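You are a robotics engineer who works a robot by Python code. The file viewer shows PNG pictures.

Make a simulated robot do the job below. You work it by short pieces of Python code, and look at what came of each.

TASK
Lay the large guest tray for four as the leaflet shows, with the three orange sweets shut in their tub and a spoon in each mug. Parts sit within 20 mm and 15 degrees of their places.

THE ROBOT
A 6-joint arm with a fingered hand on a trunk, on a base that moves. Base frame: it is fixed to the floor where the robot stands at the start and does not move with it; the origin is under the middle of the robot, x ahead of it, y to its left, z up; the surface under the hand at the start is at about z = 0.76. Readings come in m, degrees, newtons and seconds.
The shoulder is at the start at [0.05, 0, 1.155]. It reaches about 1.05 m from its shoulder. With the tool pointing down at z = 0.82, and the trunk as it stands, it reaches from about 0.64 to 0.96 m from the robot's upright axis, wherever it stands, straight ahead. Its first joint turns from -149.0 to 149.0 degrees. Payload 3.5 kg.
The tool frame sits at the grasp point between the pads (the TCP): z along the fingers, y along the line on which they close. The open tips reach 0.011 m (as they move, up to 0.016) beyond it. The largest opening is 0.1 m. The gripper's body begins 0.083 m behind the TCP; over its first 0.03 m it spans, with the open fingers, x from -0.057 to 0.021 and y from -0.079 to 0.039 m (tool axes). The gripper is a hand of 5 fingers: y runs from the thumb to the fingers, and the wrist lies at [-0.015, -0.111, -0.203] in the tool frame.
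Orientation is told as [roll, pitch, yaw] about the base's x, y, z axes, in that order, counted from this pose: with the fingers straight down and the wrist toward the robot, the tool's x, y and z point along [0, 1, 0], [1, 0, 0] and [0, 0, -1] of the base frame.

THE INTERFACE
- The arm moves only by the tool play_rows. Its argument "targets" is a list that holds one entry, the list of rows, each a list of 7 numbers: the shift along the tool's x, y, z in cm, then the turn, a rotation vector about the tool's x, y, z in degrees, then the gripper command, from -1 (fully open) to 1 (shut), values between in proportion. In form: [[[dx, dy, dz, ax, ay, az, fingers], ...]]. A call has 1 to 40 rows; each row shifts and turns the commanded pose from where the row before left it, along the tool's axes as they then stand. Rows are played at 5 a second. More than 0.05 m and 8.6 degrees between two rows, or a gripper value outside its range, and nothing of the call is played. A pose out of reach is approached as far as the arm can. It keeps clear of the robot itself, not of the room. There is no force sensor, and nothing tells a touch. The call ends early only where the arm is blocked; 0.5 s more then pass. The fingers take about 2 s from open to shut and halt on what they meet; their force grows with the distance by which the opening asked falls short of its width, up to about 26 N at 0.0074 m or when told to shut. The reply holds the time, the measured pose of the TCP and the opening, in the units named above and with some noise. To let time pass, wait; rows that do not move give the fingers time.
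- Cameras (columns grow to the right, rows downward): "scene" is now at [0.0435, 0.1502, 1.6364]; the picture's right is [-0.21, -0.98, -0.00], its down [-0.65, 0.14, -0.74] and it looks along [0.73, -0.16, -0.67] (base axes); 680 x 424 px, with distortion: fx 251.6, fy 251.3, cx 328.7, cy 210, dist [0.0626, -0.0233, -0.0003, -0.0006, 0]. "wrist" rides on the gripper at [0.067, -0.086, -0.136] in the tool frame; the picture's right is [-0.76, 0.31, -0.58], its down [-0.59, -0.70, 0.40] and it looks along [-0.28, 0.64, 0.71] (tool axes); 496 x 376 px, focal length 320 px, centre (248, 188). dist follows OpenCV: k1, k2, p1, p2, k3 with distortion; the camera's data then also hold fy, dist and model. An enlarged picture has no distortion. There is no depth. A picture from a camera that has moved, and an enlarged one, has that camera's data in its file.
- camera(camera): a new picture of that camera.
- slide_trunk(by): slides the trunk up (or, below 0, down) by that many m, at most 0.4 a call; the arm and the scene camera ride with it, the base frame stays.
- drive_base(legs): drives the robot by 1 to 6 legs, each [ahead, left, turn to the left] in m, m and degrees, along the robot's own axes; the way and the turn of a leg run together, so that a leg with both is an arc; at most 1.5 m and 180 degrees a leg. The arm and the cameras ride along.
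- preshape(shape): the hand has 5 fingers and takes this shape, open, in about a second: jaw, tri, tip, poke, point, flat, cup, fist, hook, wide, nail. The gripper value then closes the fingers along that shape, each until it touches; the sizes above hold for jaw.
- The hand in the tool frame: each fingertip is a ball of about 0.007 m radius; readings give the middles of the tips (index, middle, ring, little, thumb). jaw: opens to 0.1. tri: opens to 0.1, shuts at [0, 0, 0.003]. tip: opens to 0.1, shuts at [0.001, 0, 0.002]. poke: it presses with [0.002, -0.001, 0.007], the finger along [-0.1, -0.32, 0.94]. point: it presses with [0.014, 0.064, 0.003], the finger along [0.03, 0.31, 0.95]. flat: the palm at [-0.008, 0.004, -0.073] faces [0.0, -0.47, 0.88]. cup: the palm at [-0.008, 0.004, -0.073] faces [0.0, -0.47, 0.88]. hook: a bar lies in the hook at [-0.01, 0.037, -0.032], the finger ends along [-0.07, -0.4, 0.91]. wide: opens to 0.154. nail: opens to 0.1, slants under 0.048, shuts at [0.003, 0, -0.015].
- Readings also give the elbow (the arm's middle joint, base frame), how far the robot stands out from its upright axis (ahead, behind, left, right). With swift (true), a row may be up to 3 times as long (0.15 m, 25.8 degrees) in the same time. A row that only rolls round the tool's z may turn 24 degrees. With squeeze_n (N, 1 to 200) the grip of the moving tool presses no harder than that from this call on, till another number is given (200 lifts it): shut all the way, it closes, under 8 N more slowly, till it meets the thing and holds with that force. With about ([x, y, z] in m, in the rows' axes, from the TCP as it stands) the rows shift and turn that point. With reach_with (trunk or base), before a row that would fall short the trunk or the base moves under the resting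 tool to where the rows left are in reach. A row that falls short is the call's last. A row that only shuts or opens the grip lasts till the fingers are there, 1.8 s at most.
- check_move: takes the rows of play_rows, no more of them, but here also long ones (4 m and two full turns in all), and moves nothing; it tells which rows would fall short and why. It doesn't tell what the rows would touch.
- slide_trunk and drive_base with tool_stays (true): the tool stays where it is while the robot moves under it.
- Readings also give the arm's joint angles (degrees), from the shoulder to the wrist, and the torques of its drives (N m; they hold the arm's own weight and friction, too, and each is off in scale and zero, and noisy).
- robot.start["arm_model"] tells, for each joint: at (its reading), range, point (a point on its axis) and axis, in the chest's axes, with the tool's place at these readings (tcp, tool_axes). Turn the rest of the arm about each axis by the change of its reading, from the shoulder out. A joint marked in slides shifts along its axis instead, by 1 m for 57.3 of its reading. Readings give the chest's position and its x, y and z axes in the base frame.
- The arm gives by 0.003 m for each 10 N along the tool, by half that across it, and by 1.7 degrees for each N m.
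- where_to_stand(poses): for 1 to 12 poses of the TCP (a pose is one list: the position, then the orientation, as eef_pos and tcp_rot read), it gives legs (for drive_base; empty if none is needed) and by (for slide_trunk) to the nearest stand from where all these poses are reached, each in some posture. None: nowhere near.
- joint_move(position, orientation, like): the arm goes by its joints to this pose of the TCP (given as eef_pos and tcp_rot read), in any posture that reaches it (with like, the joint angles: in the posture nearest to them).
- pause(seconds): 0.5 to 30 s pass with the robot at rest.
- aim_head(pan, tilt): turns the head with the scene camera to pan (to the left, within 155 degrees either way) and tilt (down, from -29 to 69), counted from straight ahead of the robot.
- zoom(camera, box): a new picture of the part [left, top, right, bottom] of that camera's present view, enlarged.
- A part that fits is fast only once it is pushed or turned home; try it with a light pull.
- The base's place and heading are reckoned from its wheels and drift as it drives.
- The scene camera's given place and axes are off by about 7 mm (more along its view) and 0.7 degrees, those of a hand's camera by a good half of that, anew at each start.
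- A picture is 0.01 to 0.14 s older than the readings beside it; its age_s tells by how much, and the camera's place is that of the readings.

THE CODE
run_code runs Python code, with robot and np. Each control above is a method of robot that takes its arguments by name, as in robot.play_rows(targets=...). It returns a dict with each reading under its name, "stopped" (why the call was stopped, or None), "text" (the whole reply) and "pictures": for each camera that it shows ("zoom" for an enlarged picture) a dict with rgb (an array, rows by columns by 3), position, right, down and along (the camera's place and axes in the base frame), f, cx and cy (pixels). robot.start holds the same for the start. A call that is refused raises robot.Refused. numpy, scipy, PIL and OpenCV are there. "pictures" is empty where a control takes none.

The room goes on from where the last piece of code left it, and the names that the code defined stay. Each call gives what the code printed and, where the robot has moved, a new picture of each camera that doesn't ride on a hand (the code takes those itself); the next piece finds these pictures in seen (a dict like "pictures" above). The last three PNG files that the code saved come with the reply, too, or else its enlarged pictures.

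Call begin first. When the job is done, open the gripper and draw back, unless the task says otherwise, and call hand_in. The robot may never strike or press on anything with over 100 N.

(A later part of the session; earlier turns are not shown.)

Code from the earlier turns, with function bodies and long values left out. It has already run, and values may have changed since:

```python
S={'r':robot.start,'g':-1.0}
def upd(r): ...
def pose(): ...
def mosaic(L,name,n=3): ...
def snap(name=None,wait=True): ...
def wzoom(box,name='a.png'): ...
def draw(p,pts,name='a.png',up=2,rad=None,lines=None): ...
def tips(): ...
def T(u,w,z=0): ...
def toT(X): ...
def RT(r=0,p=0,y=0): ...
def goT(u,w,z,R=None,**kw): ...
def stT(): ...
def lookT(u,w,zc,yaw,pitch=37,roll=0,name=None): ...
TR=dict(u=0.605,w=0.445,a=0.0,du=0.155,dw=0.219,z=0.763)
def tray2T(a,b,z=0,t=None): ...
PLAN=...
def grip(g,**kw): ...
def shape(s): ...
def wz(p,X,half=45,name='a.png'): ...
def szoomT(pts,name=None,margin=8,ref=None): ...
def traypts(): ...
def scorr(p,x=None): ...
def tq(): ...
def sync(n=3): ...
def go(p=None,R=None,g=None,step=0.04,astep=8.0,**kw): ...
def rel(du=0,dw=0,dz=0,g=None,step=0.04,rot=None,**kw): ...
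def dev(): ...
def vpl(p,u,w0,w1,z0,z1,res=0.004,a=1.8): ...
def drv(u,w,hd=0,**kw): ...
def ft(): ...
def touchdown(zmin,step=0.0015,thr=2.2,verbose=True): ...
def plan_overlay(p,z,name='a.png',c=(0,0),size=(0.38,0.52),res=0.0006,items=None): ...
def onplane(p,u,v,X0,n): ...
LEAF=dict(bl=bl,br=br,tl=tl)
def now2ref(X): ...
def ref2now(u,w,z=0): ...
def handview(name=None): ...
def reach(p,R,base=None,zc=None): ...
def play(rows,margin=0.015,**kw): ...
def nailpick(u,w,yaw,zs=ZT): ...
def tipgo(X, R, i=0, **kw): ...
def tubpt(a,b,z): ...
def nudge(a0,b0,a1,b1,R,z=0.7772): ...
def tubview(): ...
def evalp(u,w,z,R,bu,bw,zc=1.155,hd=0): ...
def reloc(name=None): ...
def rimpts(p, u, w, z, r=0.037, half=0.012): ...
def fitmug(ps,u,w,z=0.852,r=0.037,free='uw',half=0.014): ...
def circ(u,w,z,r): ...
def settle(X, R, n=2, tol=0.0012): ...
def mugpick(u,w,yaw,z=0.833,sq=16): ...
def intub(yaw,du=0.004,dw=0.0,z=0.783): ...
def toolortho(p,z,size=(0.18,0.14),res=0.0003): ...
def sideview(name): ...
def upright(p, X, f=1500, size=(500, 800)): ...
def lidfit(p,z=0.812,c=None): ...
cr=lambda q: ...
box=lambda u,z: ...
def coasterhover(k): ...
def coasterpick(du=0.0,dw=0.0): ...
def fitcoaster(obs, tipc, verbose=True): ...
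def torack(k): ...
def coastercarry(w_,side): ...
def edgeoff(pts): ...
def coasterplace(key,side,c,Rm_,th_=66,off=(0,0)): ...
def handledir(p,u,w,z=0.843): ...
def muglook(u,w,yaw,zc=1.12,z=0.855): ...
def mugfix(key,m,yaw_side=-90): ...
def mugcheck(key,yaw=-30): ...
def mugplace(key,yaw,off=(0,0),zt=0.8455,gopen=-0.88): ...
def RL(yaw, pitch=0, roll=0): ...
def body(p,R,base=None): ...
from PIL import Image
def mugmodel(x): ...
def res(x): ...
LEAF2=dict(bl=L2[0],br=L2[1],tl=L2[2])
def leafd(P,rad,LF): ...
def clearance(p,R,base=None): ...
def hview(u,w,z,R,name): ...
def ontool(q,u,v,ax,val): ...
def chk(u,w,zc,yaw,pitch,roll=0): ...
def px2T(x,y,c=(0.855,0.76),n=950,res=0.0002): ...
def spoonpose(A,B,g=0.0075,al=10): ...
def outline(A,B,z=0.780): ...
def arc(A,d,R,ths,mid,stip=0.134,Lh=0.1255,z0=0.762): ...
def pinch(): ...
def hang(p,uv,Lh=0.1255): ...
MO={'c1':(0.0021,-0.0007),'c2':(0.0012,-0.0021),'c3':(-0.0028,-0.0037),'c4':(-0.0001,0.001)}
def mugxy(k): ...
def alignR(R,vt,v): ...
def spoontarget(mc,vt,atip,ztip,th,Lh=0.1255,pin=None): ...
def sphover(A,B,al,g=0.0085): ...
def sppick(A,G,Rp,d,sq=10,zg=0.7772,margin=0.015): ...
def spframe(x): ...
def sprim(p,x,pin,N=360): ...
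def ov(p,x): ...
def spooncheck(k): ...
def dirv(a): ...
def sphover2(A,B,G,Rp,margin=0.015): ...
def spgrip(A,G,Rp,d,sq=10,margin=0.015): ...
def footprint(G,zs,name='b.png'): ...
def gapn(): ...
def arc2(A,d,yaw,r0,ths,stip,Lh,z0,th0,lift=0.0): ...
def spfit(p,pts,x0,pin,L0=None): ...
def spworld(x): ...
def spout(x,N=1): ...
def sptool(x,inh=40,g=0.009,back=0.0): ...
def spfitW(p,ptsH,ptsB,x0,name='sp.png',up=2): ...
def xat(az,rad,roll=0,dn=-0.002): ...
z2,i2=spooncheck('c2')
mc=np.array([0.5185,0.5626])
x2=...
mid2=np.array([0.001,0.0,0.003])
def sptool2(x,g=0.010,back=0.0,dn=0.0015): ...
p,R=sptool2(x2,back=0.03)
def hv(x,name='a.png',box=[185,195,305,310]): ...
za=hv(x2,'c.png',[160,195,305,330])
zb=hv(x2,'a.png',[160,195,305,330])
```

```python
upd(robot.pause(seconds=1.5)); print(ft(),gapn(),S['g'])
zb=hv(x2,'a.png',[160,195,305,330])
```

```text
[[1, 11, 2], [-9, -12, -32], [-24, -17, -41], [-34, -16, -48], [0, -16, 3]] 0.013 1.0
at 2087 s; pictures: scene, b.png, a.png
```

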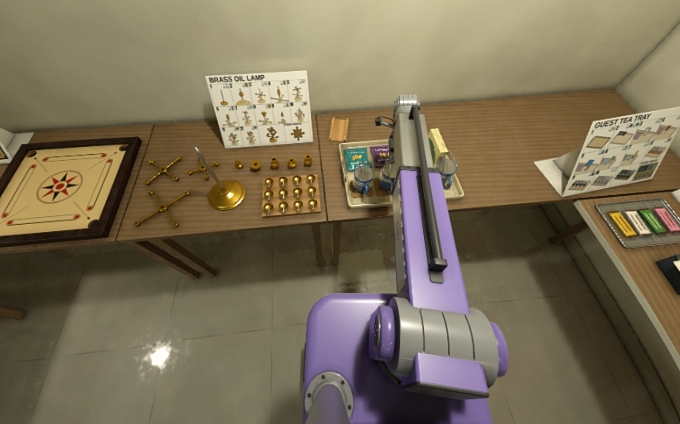

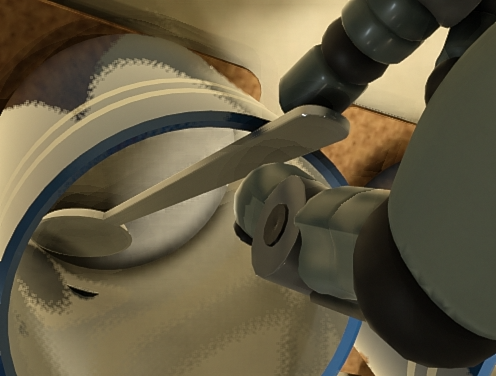

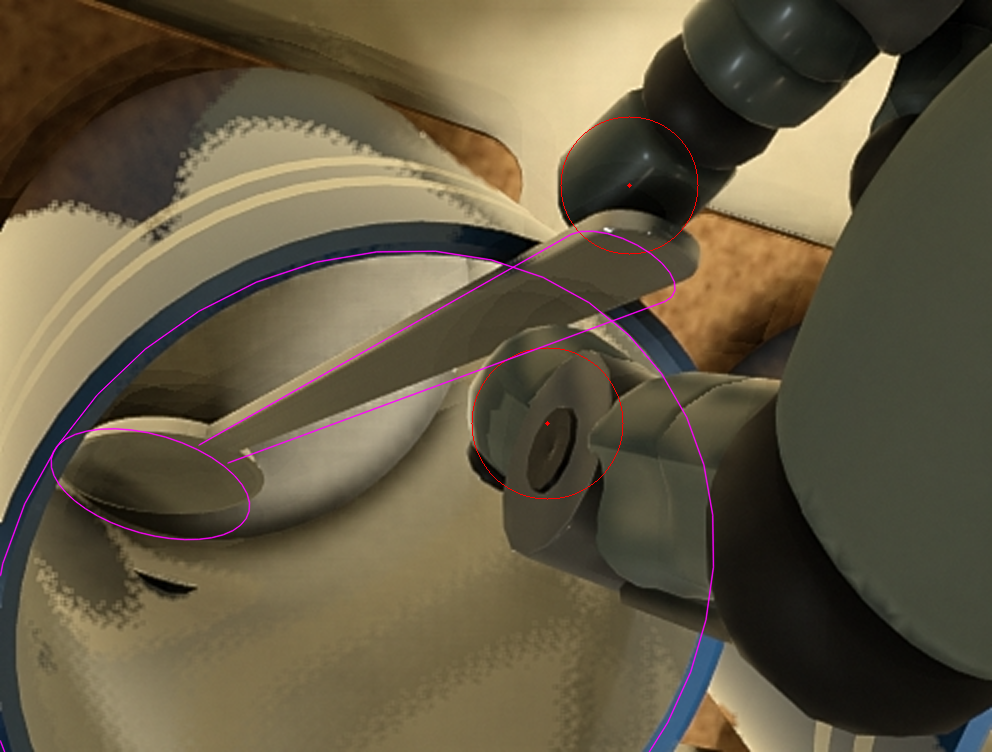

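```python
grip(0.66,squeeze_n=10); upd(robot.pause(seconds=0.5)); print(ft(),gapn())
grip(1,squeeze_n=10); upd(robot.pause(seconds=0.5)); print(ft(),gapn(),dev())
zb=hv(x2,'a.png',[160,195,305,330])
```

```text
[[1, 16, 3], [-9, -12, -32], [-24, -17, -41], [-34, -16, -48], [-1, -17, 2]] 0.0191
[[2, 5, 1], [-9, -12, -34], [-24, -19, -44], [-33, -18, -51], [0, -7, 3]] -0.0011 [ 1.  -0.1 -1. ]
at 2093 s; pictures: scene, b.png, a.png
```

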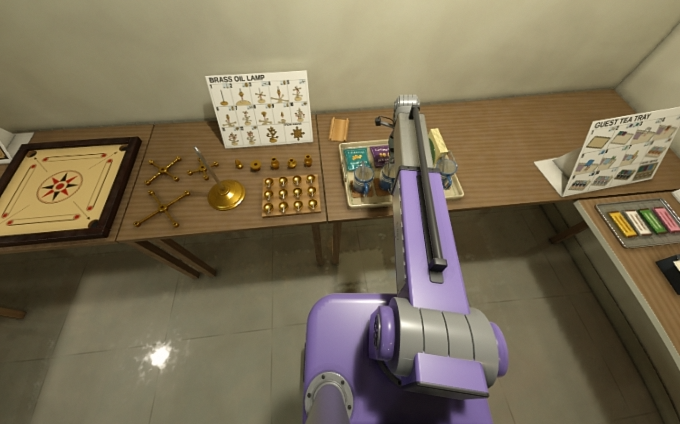

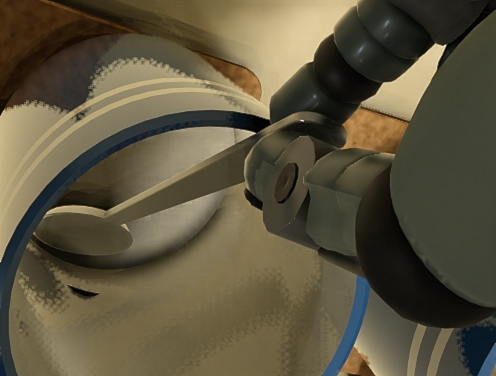

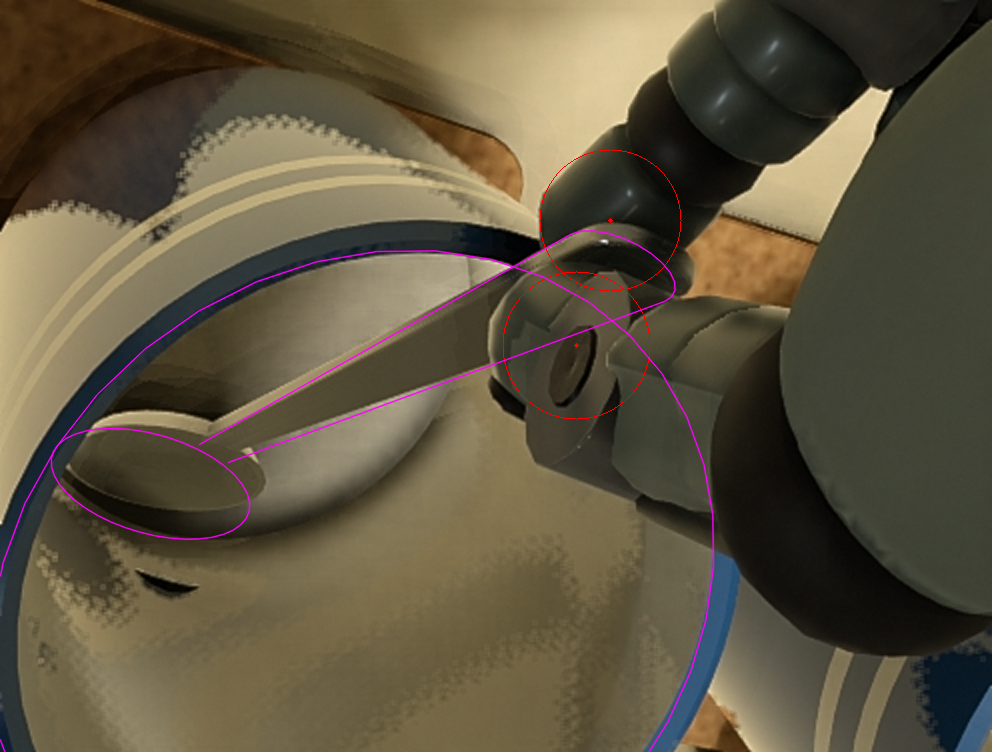

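```python
xi=np.array([*(mc+0.0478*dirv(TR['a'])),0.8865,TR['a'],54,0])
go(*sptool2(x2,back=0.005,dn=0.002),step=0.0015)
go(*sptool2(xi,back=0.005,dn=0.002),step=0.002,astep=1.5); upd(robot.pause(seconds=0.5)); print(ft(),gapn(),dev())
xl=xi.copy(); A_,d_,w_,n_=spworld(xi); xl[:3]+=-0.005*d_+0.0005*n_
zb=hv(xl,'a.png',[160,195,305,330])
```

```text
[[2, 5, 1], [-8, -15, -49], [-23, -19, -55], [-32, -17, -63], [0, -7, 3]] -0.0011 [-0.7 -0.8 -1.4]
at 2098 s; pictures: scene, b.png, a.png
```

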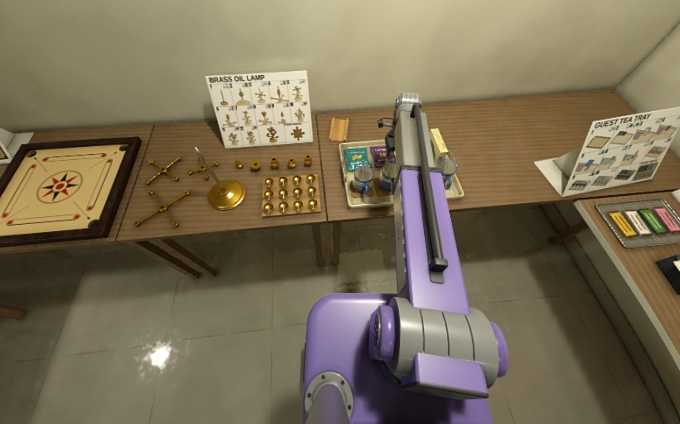

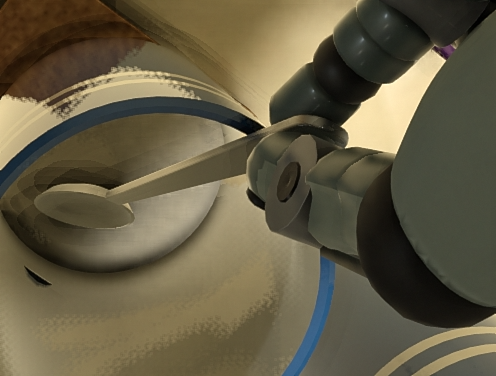

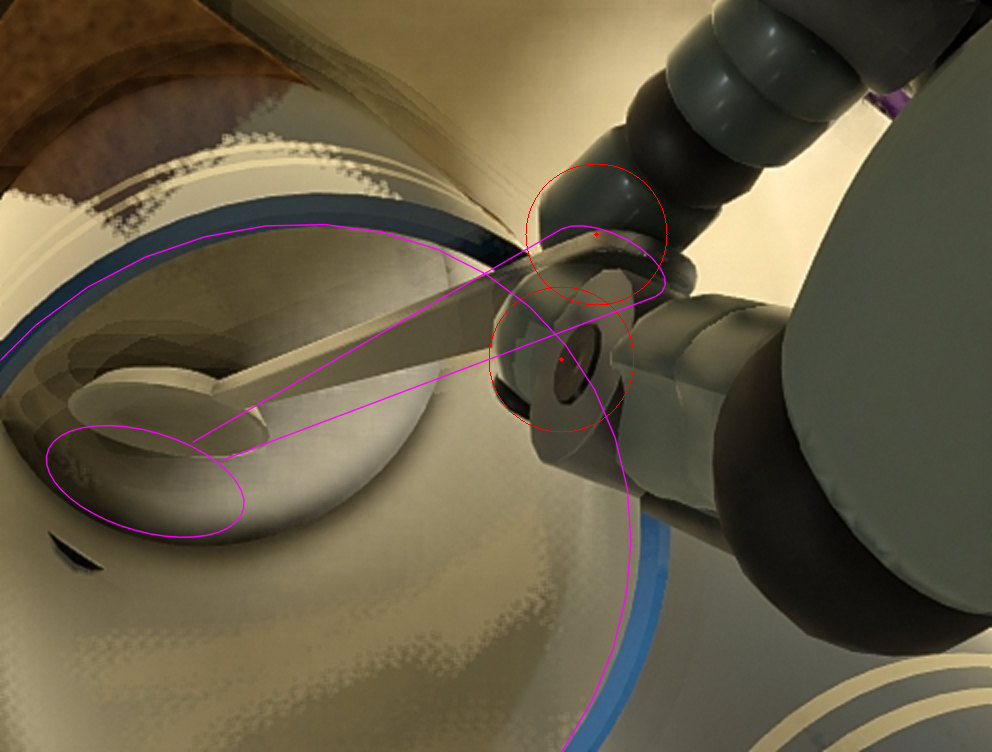

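```python
def tilted(x,dth,back,dn=0.002):
    p,R=sptool2(x,back=back,dn=dn); c=p+R@mid2; y=x.copy(); y[4]+=dth; R2=sptool2(y)[1]; return c-R2@mid2,R2
go(*tilted(xi,-1,0.008),step=0.0015); go(*tilted(xi,-5,0.008),step=0.002,astep=1.2); upd(robot.pause(seconds=0.5))
xl=xi.copy(); xl[:3]+=-0.008*d_+0.0005*n_
za=hv(xl,'c.png',[160,195,305,330])
go(*tilted(xi,-5,0.001,0.0015),step=0.0015); upd(robot.pause(seconds=0.5)); print(dev(),tq()[1])
zb=hv(xi,'a.png',[160,195,305,330])
```

```text
[ 0.6 -0.8 -2.7] 16.51
at 2102 s; pictures: scene, c.png, b.png, a.png
```

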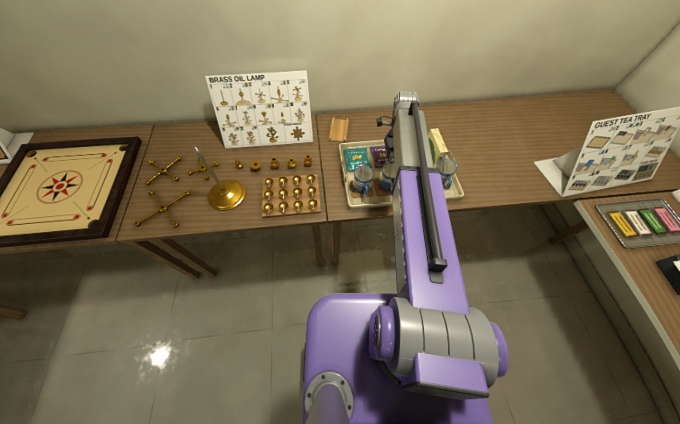

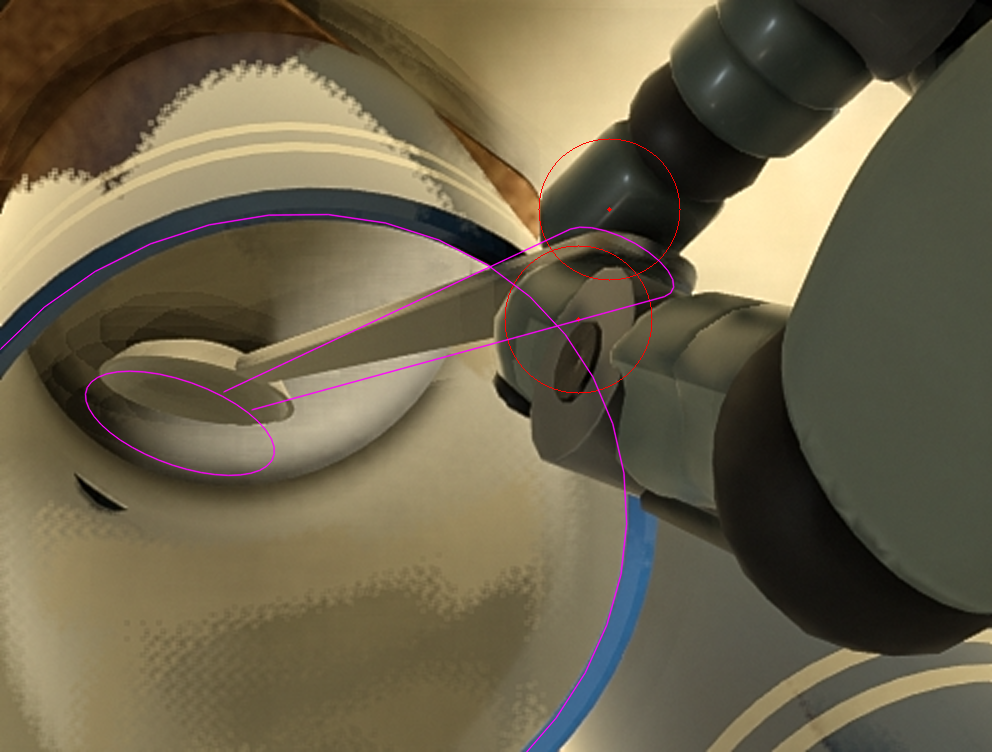

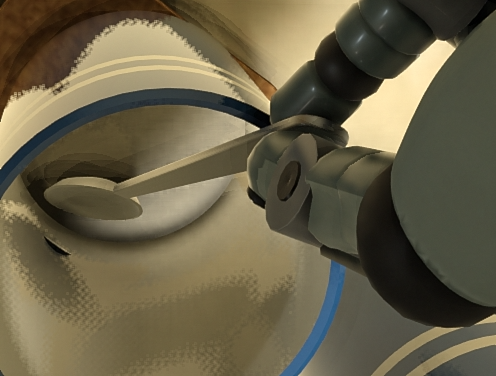

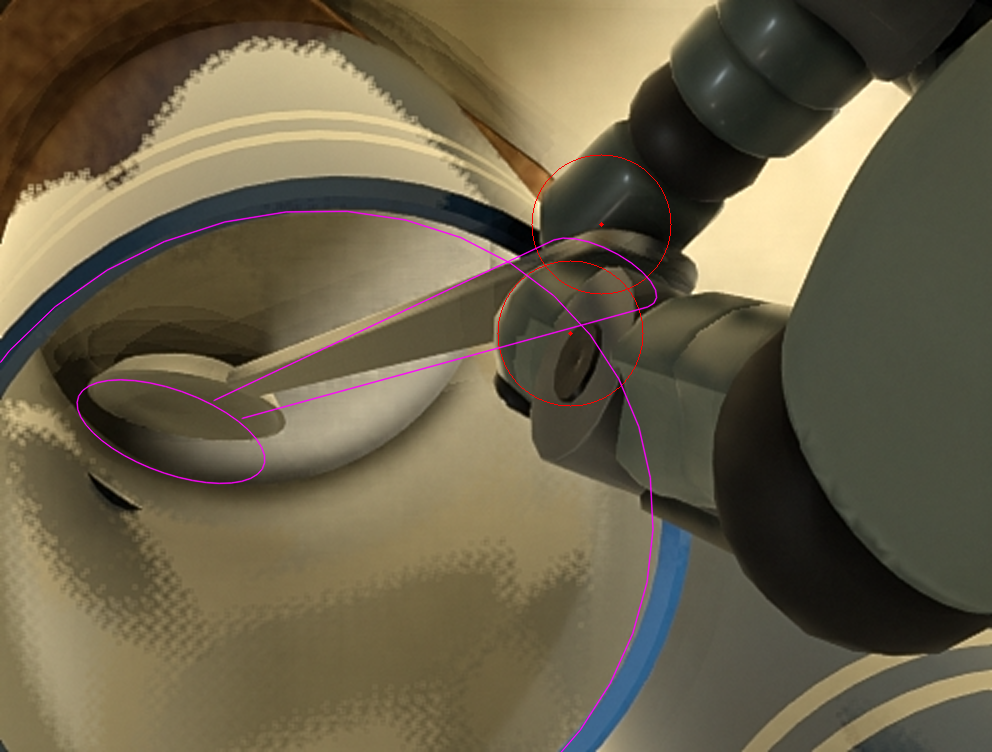

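```python
play([[0,0,0,0,0.001,0,float(g)] for g in np.linspace(0.92,0.66,7)]); upd(robot.pause(seconds=0.5)); print(ft(),gapn())
go(*tilted(xi,-5,0.03,0.0015),step=0.004,squeeze_n=200); rel(dz=0.05,step=0.02)
z2,i2=spooncheck('c2')
```

```text
[[1, 16, 4], [-8, -12, -32], [-24, -18, -41], [-33, -16, -49], [0, -16, 3]] 0.0186
mug [0.5203 0.5605 0.867  0.0376] [86] med 0.00051
c2 mug off [ 0.0051 -0.0026]
at 2111 s; pictures: scene, b.png, a.png
```

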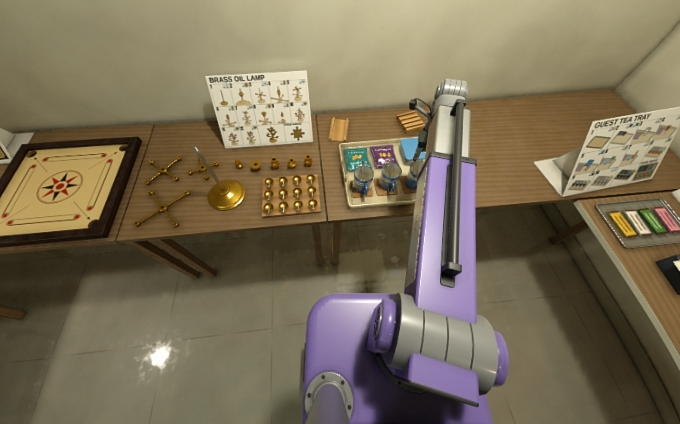

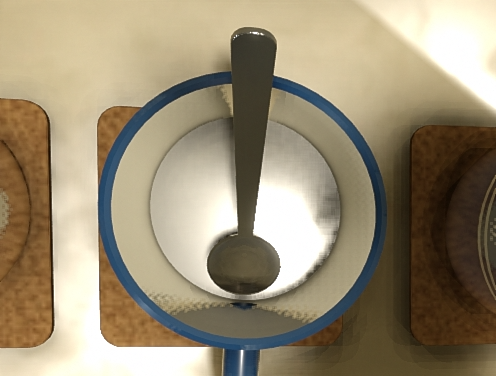

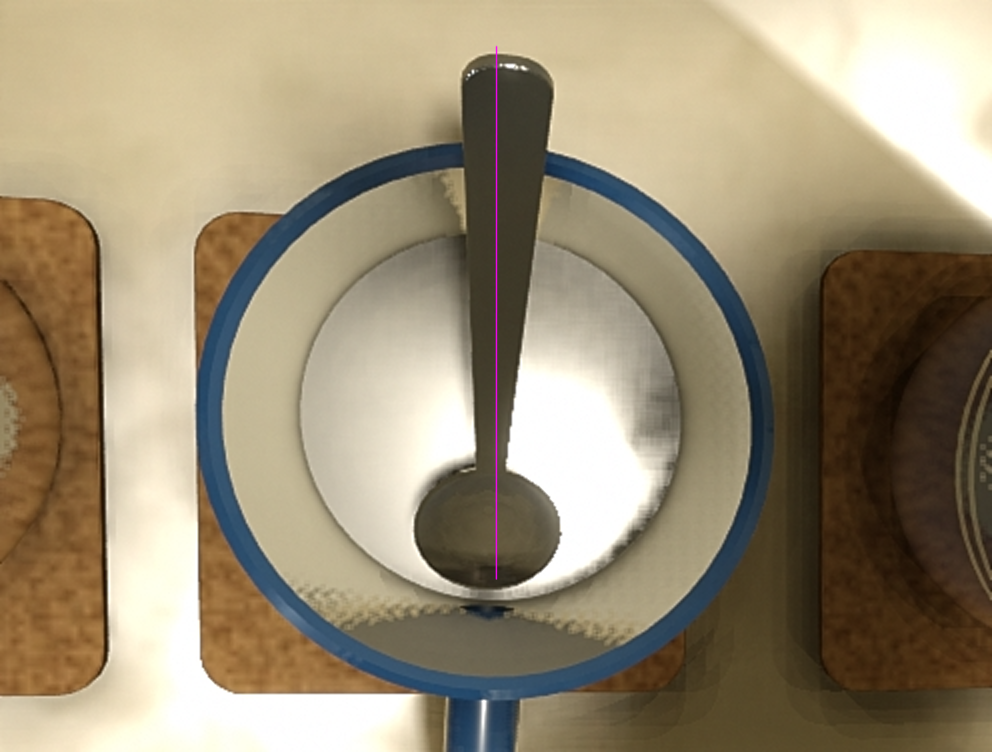

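```python
tc=tray2T(0,0)
goT(0.60,0.52,1.10,RL(-30,30,0),g=-1)
h=lookT(tc[0]-0.02,tc[1]-0.09,1.30,-30,37,name='a.png')
goT(0.55,0.22,1.12,RL(-10,10,0))
r=drv(-0.12,0.35,0)
q=reloc('z.png')
plan_overlay(q,0.772,'b.png')
```

```text
base T [-0.1208  0.3566] 0.7000000000000028 None
{'u': 0.5961, 'w': 0.5166, 'a': 6.6151, 'du': 0.1539, 'dw': 0.2191, 'z': 0.7681} far/near/left/right [145  91 411 276] med 0.00111
at 2122 s; pictures: scene, a.png, z.png, b.png
```

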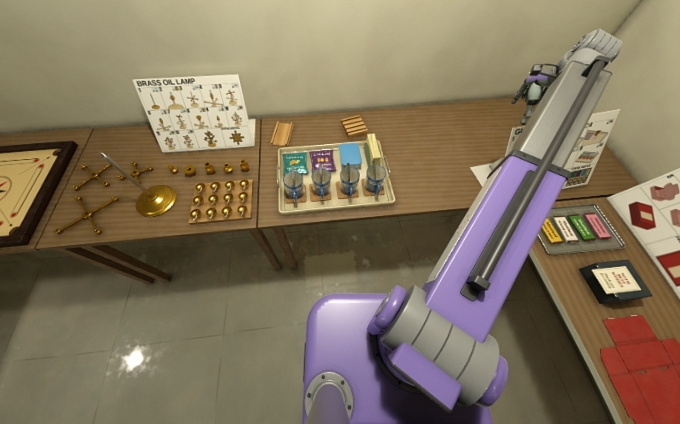

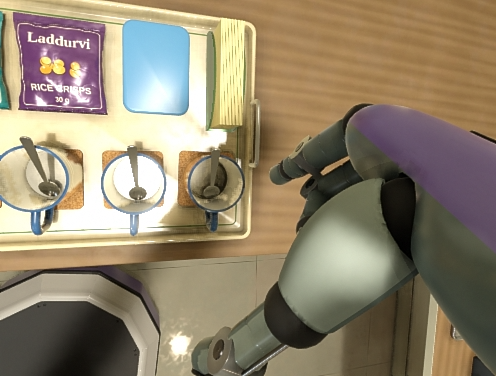

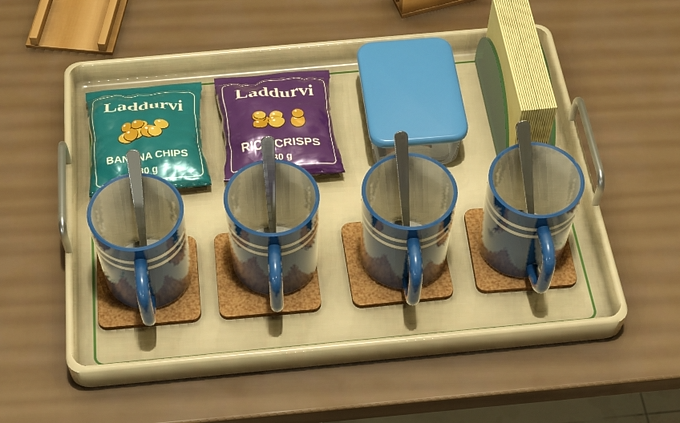

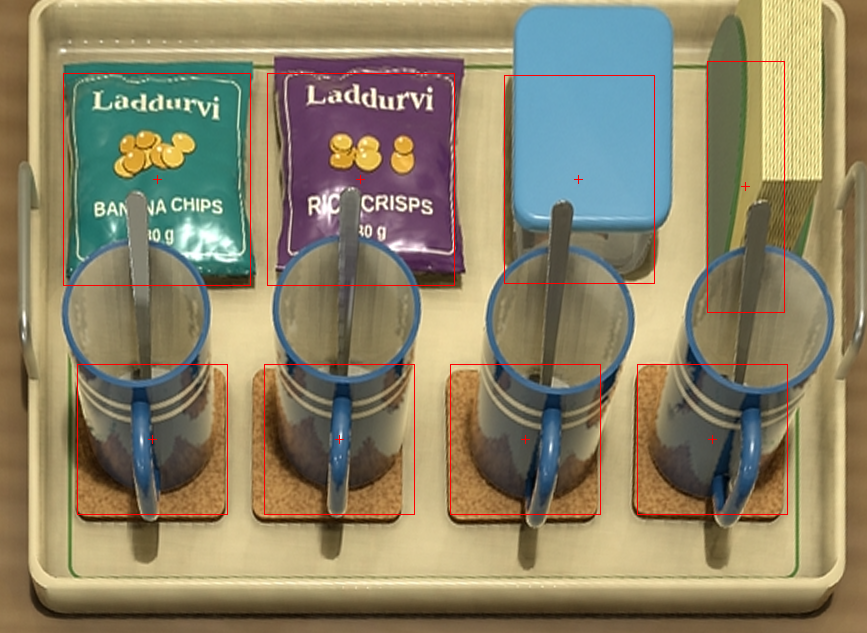

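```python
print(stT(),clearance(*pose()))
goT(0.60,0.30,1.12,RL(-10,10,0))
s=robot.camera(camera='scene')['pictures']['scene']
def leafnow(LF):
    C=[LF['bl'],LF['br'],LF['br']+LF['tl']-LF['bl'],LF['tl'],LF['bl']]; return [ref2now(*c) for c in C]
ims=[]
for LF in (LEAF,LEAF2):
    C=leafnow(LF); p=scorr(szoomT(C,None,margin=12)); ims.append(draw(p,None,None,1,lines=[[T(*c) for c in C]])); 
    if LF is LEAF: pl=p
Image.fromarray(np.hstack(ims)).save('sp.png')
ims=[]
for a,b in [(0.02,0.11),(0.02,-0.12)]:
    c=tray2T(a,b); h=lookT(c[0],c[1],1.25,-30,37)
    ims.append(plan_overlay(h,0.772,None,c=(0,b),size=(0.36,0.28),res=0.0005))
Image.fromarray(np.hstack(ims)).save('sp2.png')
```

```text
T [ 0.5834 -0.0596  1.1196] rpy [-0.3 10.1 -9.8] open 0.0995 J [36.4, 100.3, 0.0, 13.8, 11.6, -75.9, -26.5] stop None t 2121.9
None (0.08, 0.434)
at 2130 s; pictures: scene, sp.png, sp2.png
```

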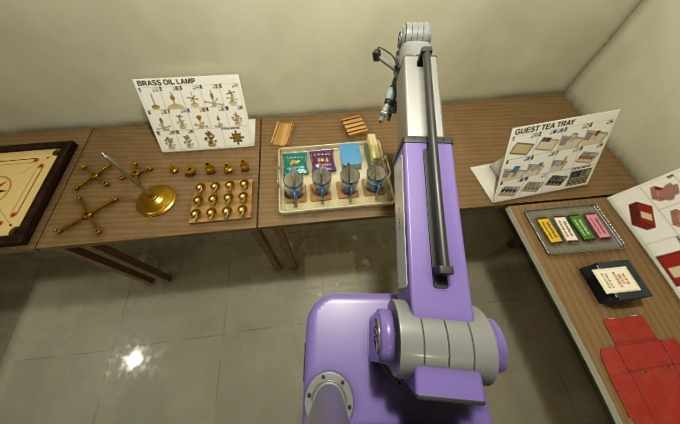

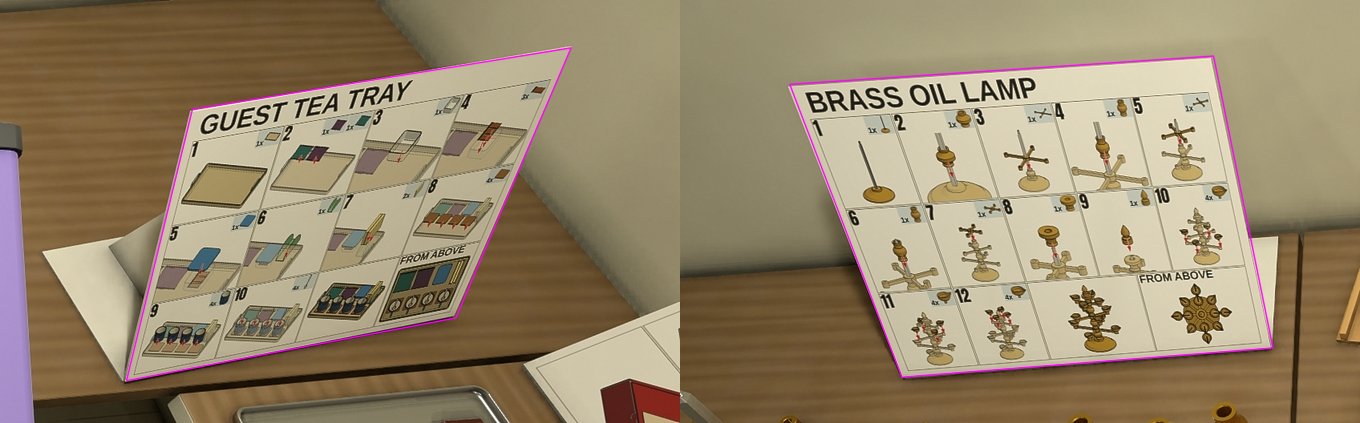

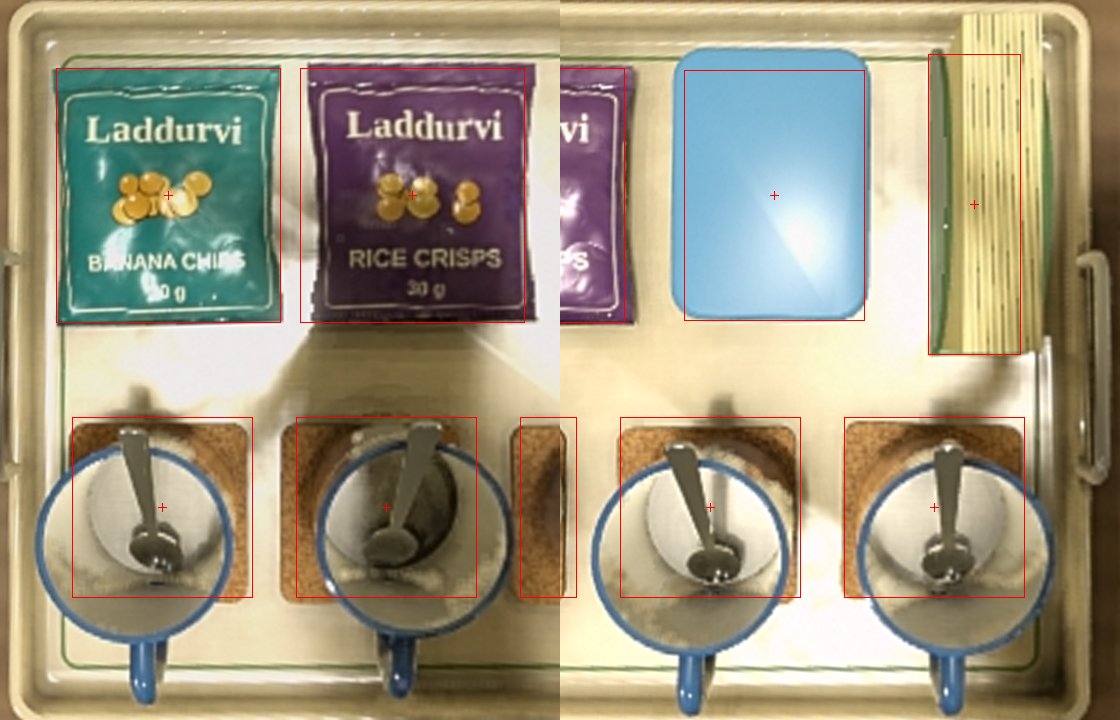

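```python
shape('jaw'); grip(-0.9); print(ft())
MO['c2']=(0.005,-0.0026)
z2,i2=spooncheck('c2')
h=snap(); m=fitmug([h],*mugxy('c2'),0.867,0.0376,half=0.006); print(m)
plan_overlay(h,0.772,'sp.png',c=PLAN['c2'],size=(0.16,0.2),res=0.00025);
```

```text
[[6, 52, 1], [-11, 54, 5], [-27, 55, 0], [-43, 52, -20], [0, -51, 4]]
mug [0.5209 0.5648 0.867  0.0376] [84] med 0.00048
c2 mug off [ 0.0045 -0.0003]
mug [0.521  0.5648 0.867  0.0376] [84] med 0.00049
(np.float64(0.520950138778392), np.float64(0.5647760925512411), 0.867, 0.0376)
at 2134 s; pictures: scene, b.png, a.png, sp.png
```

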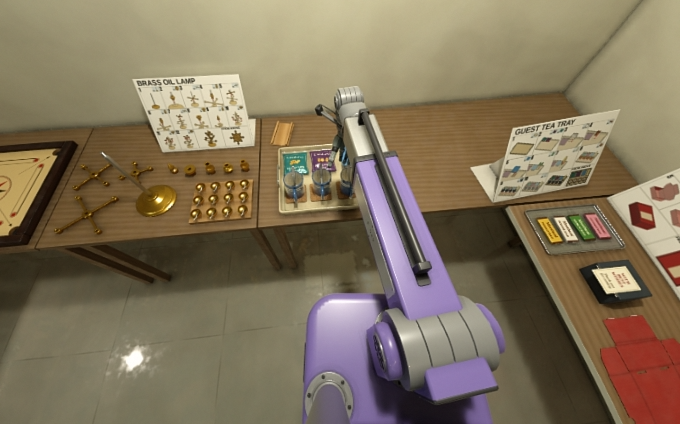

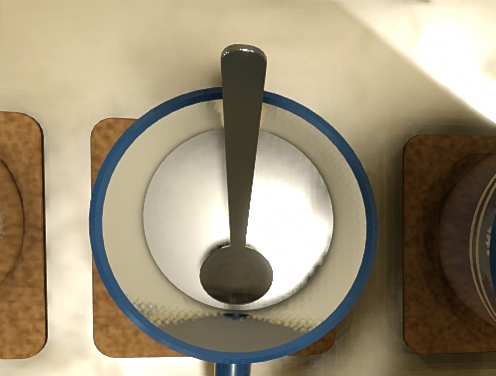

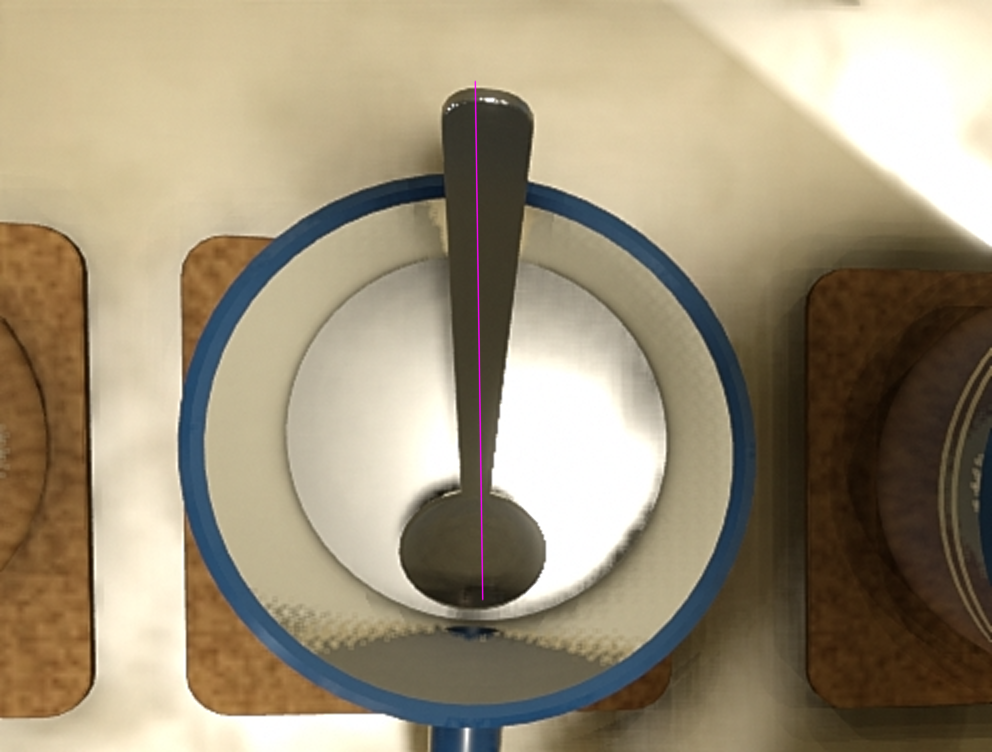

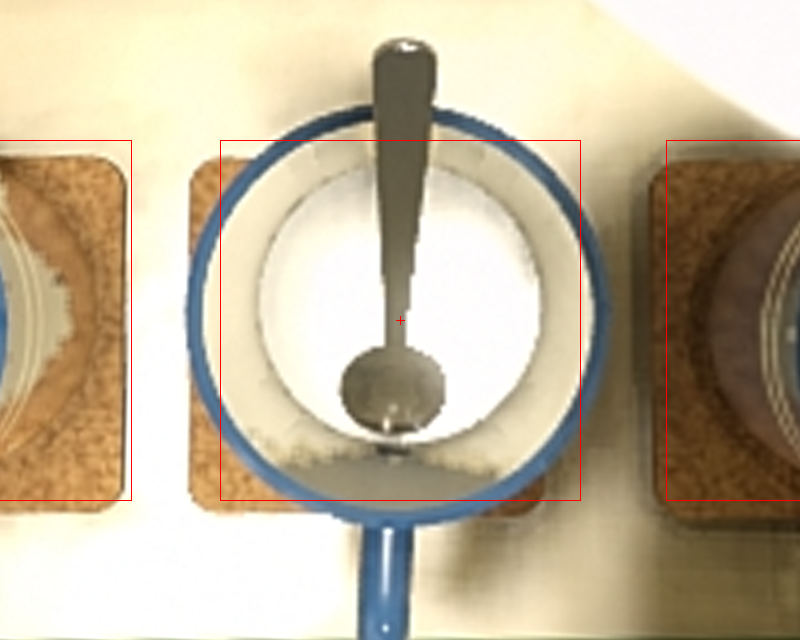

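```python
tg=tray2T(PLAN['c2'][0]-0.002,PLAN['c2'][1]+0.005)
R=RT(0,0,TR['a']-92); X=T(m[0],m[1])+R@np.array([0.002,0,0])
goT(0.56,0.55,1.0,RT(0,0,-60))
go(X+[0,0,0.96],R,g=-0.92); go(X+[0,0,0.91],step=0.015); go(X+[0,0,0.885],step=0.008); a=snap(); print(dev(),tq()[1],ft())
hit=touchdown(0.8454,step=0.0066,thr=2.8); b=snap(); mosaic([a,b],'sp.png',2); print(hit)
```

```text
[ 0.5 -0.8 -0. ] 14.98 [[6, 54, 0], [-11, 55, 4], [-27, 55, 0], [-43, 52, -20], [0, -56, 4]]
z 0.8784 dev [-0.1  0.5  0.3] dT2 -0.2 dT6 0.06
z 0.8718 dev [-0.1 -0.3 -0.4] dT2 0.2 dT6 0.06
z 0.8652 dev [1.3 0.1 0.6] dT2 0.8 dT6 -0.06
z 0.8586 dev [0.8 0.5 0.6] dT2 0.2 dT6 0.08
z 0.852 dev [0.9 1.3 0.6] dT2 0.1 dT6 0.02
z 0.8454 dev [ 0.8 -0.4  0.7] dT2 1.2 dT6 -0.1
False
at 2144 s; pictures: scene, sp.png
```

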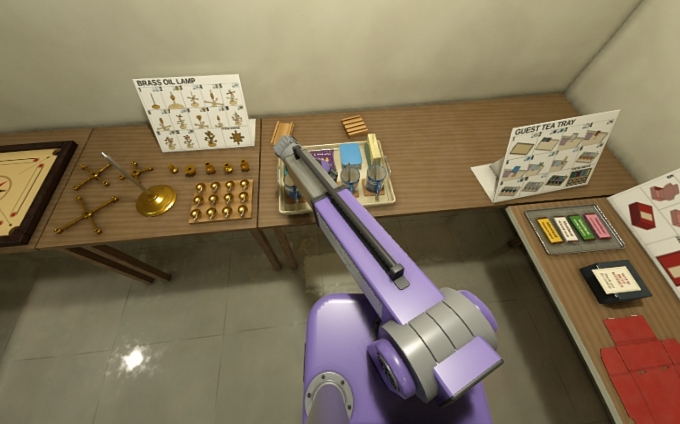

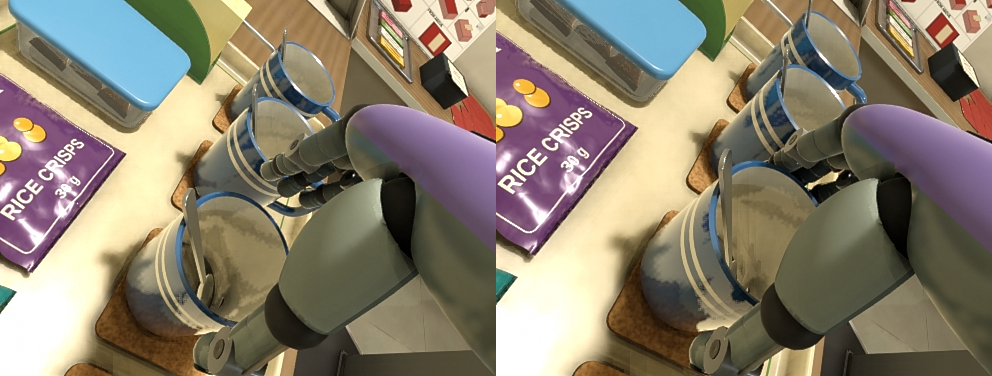

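```python
grip(1,squeeze_n=16); print(S['r']['opening'],ft())
rel(dz=0.006,step=0.002); R2=RT(0,0,TR['a']-90); X2=T(tg[0],tg[1])+R2@np.array([0.002,0,0])
go(X2+[0,0,0.8515],R2,step=0.002,astep=1); touchdown(0.839,thr=2.4); rel(dz=0.001)
play([[0,0,0,0,0.001,0,float(g)] for g in np.linspace(-0.45,-0.76,5)]); upd(robot.pause(seconds=0.5)); print(ft())
play([[0,0.1,0,0,0.001,0,float(g)] for g in (-0.80,-0.83,-0.86)]); upd(robot.pause(seconds=0.5)); print(ft())
b=snap('c.png')
rel(dz=0.045,step=0.006); rel(dz=0.07,step=0.025,squeeze_n=200)
goT(0.59,0.55,1.01,RL(-50,10,10))
MO['c2']=(-0.002,0.005)
z2,i2=spooncheck('c2'); z1,i1=spooncheck('c1'); z3,i3=spooncheck('c3'); z4,i4=spooncheck('c4')
Image.fromarray(np.hstack([i[:,150:850] for i in (i1,i2,i3,i4)])).resize((1860,500),Image.LANCZOS).save('sp3.png')
```

```text
0.07 [[6, 50, 1], [-11, 44, 5], [-28, 44, 1], [-43, 44, -16], [0, -42, 3]]
z 0.85 dev [ 1.7 -0.8  0.9] dT2 -0.3 dT6 -0.05
z 0.8485 dev [-0.1 -2.3  1. ] dT2 0.2 dT6 0.03
z 0.847 dev [ 1.4 -0.1  0.1] dT2 -0.5 dT6 0.09
z 0.8455 dev [ 1.  -0.4  1.2] dT2 2.2 dT6 -0.08
z 0.844 dev [ 0.7 -0.7  3.1] dT2 2.9 dT6 -0.08
[[6, 55, -1], [-10, 50, 4], [-27, 48, 1], [-43, 49, -18], [0, -50, 2]]
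[[6, 53, 2], [-12, 53, 4], [-28, 54, 0], [-43, 51, -20], [-1, -54, 3]]
mug [0.5153 0.5674 0.867  0.0376] [78] med 0.00044
c2 mug off [-0.0008  0.0029]
mug [0.5049 0.6751 0.867  0.0376] [82] med 0.00024
c1 mug off [ 0.0013 -0.0011]
mug [0.5276 0.4487 0.867  0.0376] [79] med 0.0005
c3 mug off [-0.0022 -0.0048]
mug [0.5421 0.3437 0.867  0.0376] [85] med 0.00053
c4 mug off [0.0001 0.0015]
at 2168 s; pictures: scene, b.png, a.png, sp3.png
```

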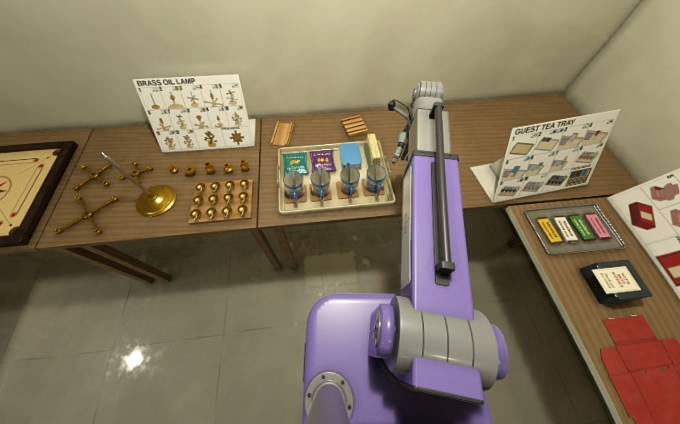

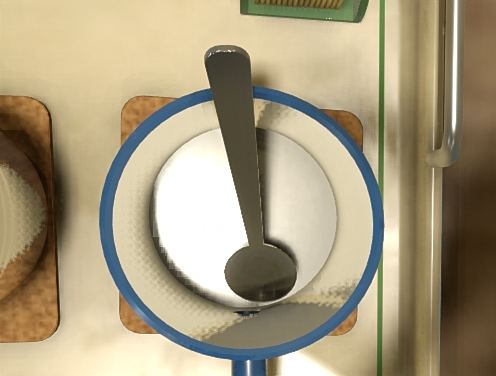

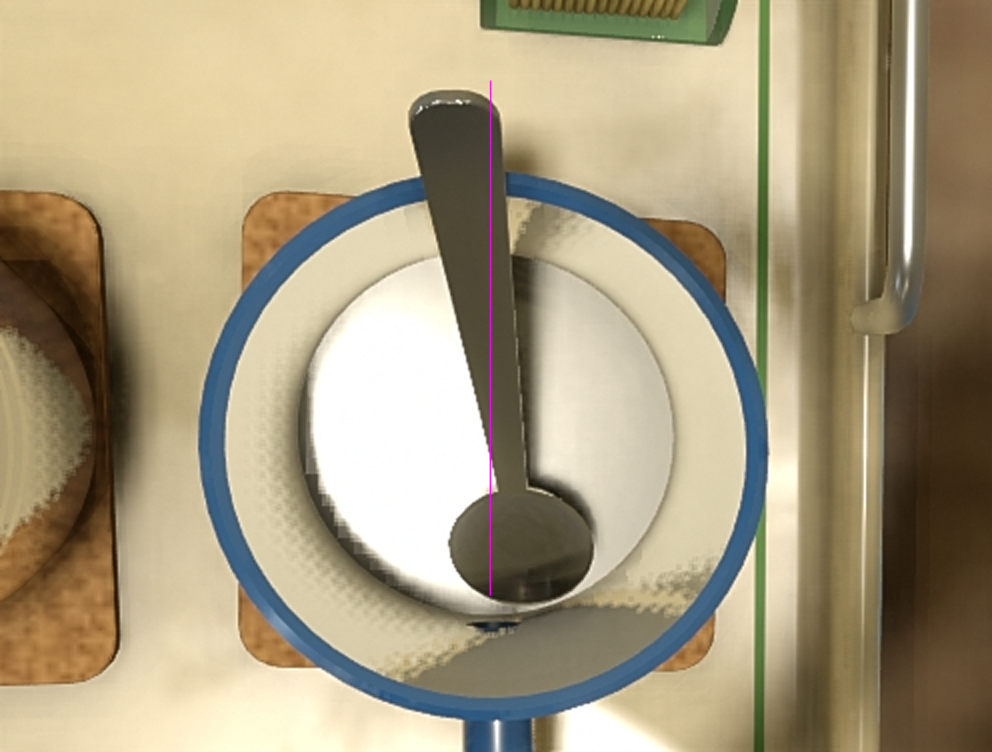

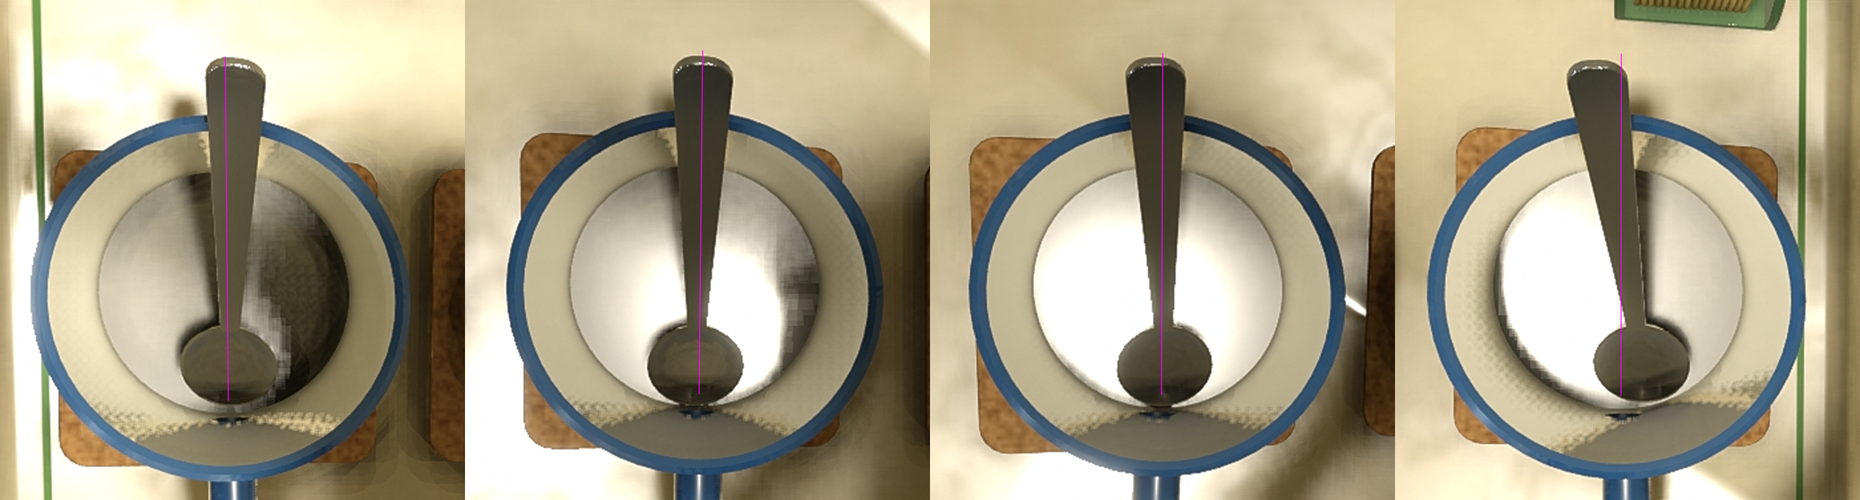

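```python
tb=tray2T(*PLAN['tub'])
goT(0.62,0.42,1.03,RL(-70,0,10),g=-1)
goT(tb[0]-0.085,tb[1]+0.03,0.97,RL(TR['a']-90,-5,20),step=0.02)
h=snap('c.png'); z=wz(h,T(tb[0],tb[1],0.79),95,'sp.png')
goT(0.60,0.40,1.08,RL(-60,0,0),step=0.03); goT(0.52,0.22,1.15,RL(-10,10,0))
r=drv(-0.25,0.38,0); grip(-1,squeeze_n=200); upd(robot.pause(seconds=3)); print(stT(),clearance(*pose()))
q=scorr(szoomT(traypts(),'sp2.png'))
```

```text
base T [-0.2508  0.3755] 0.9000000000000021 None
T [0.3914 0.2445 1.1515] rpy [ 0.1  9.8 -9.9] open 0.1002 J [15.6, 106.7, 0.0, 4.3, 2.4, -79.6, -4.8] stop None t 2180.8
None (0.367, 0.589)
at 2181 s; pictures: scene, c.png, sp.png, sp2.png
```

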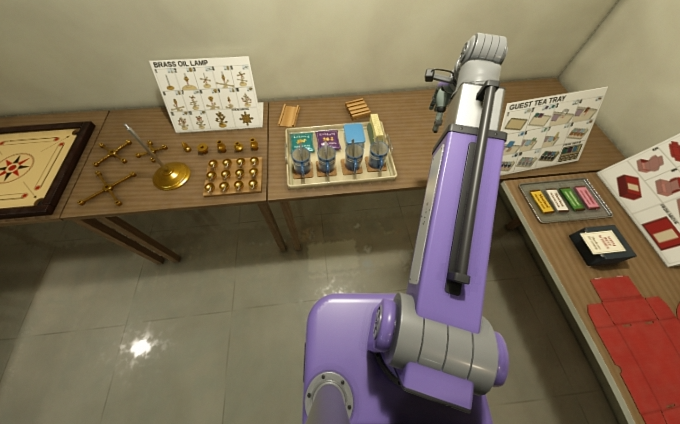

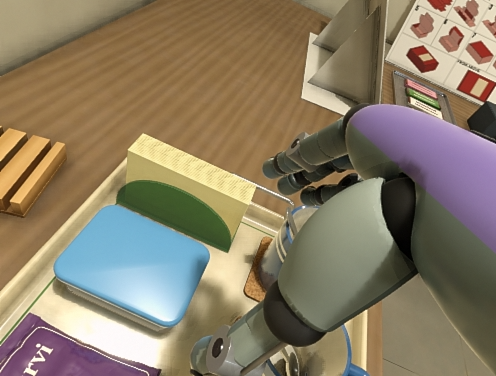

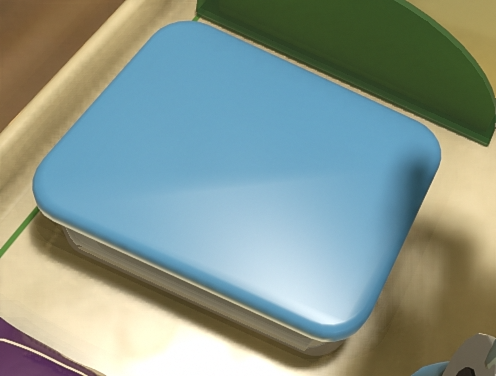

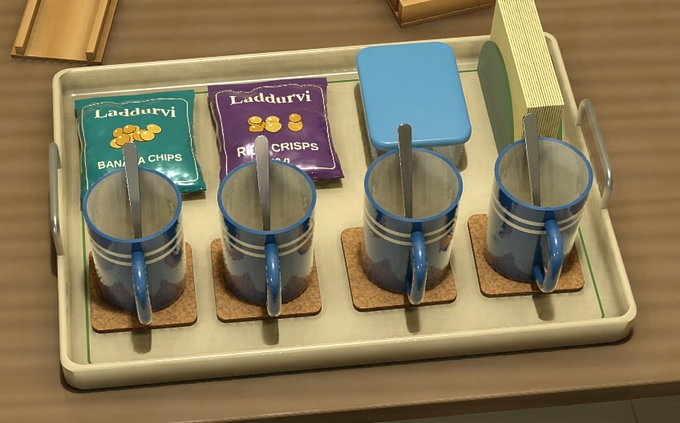

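Request:
hand_in()

```text
Handed in.
```

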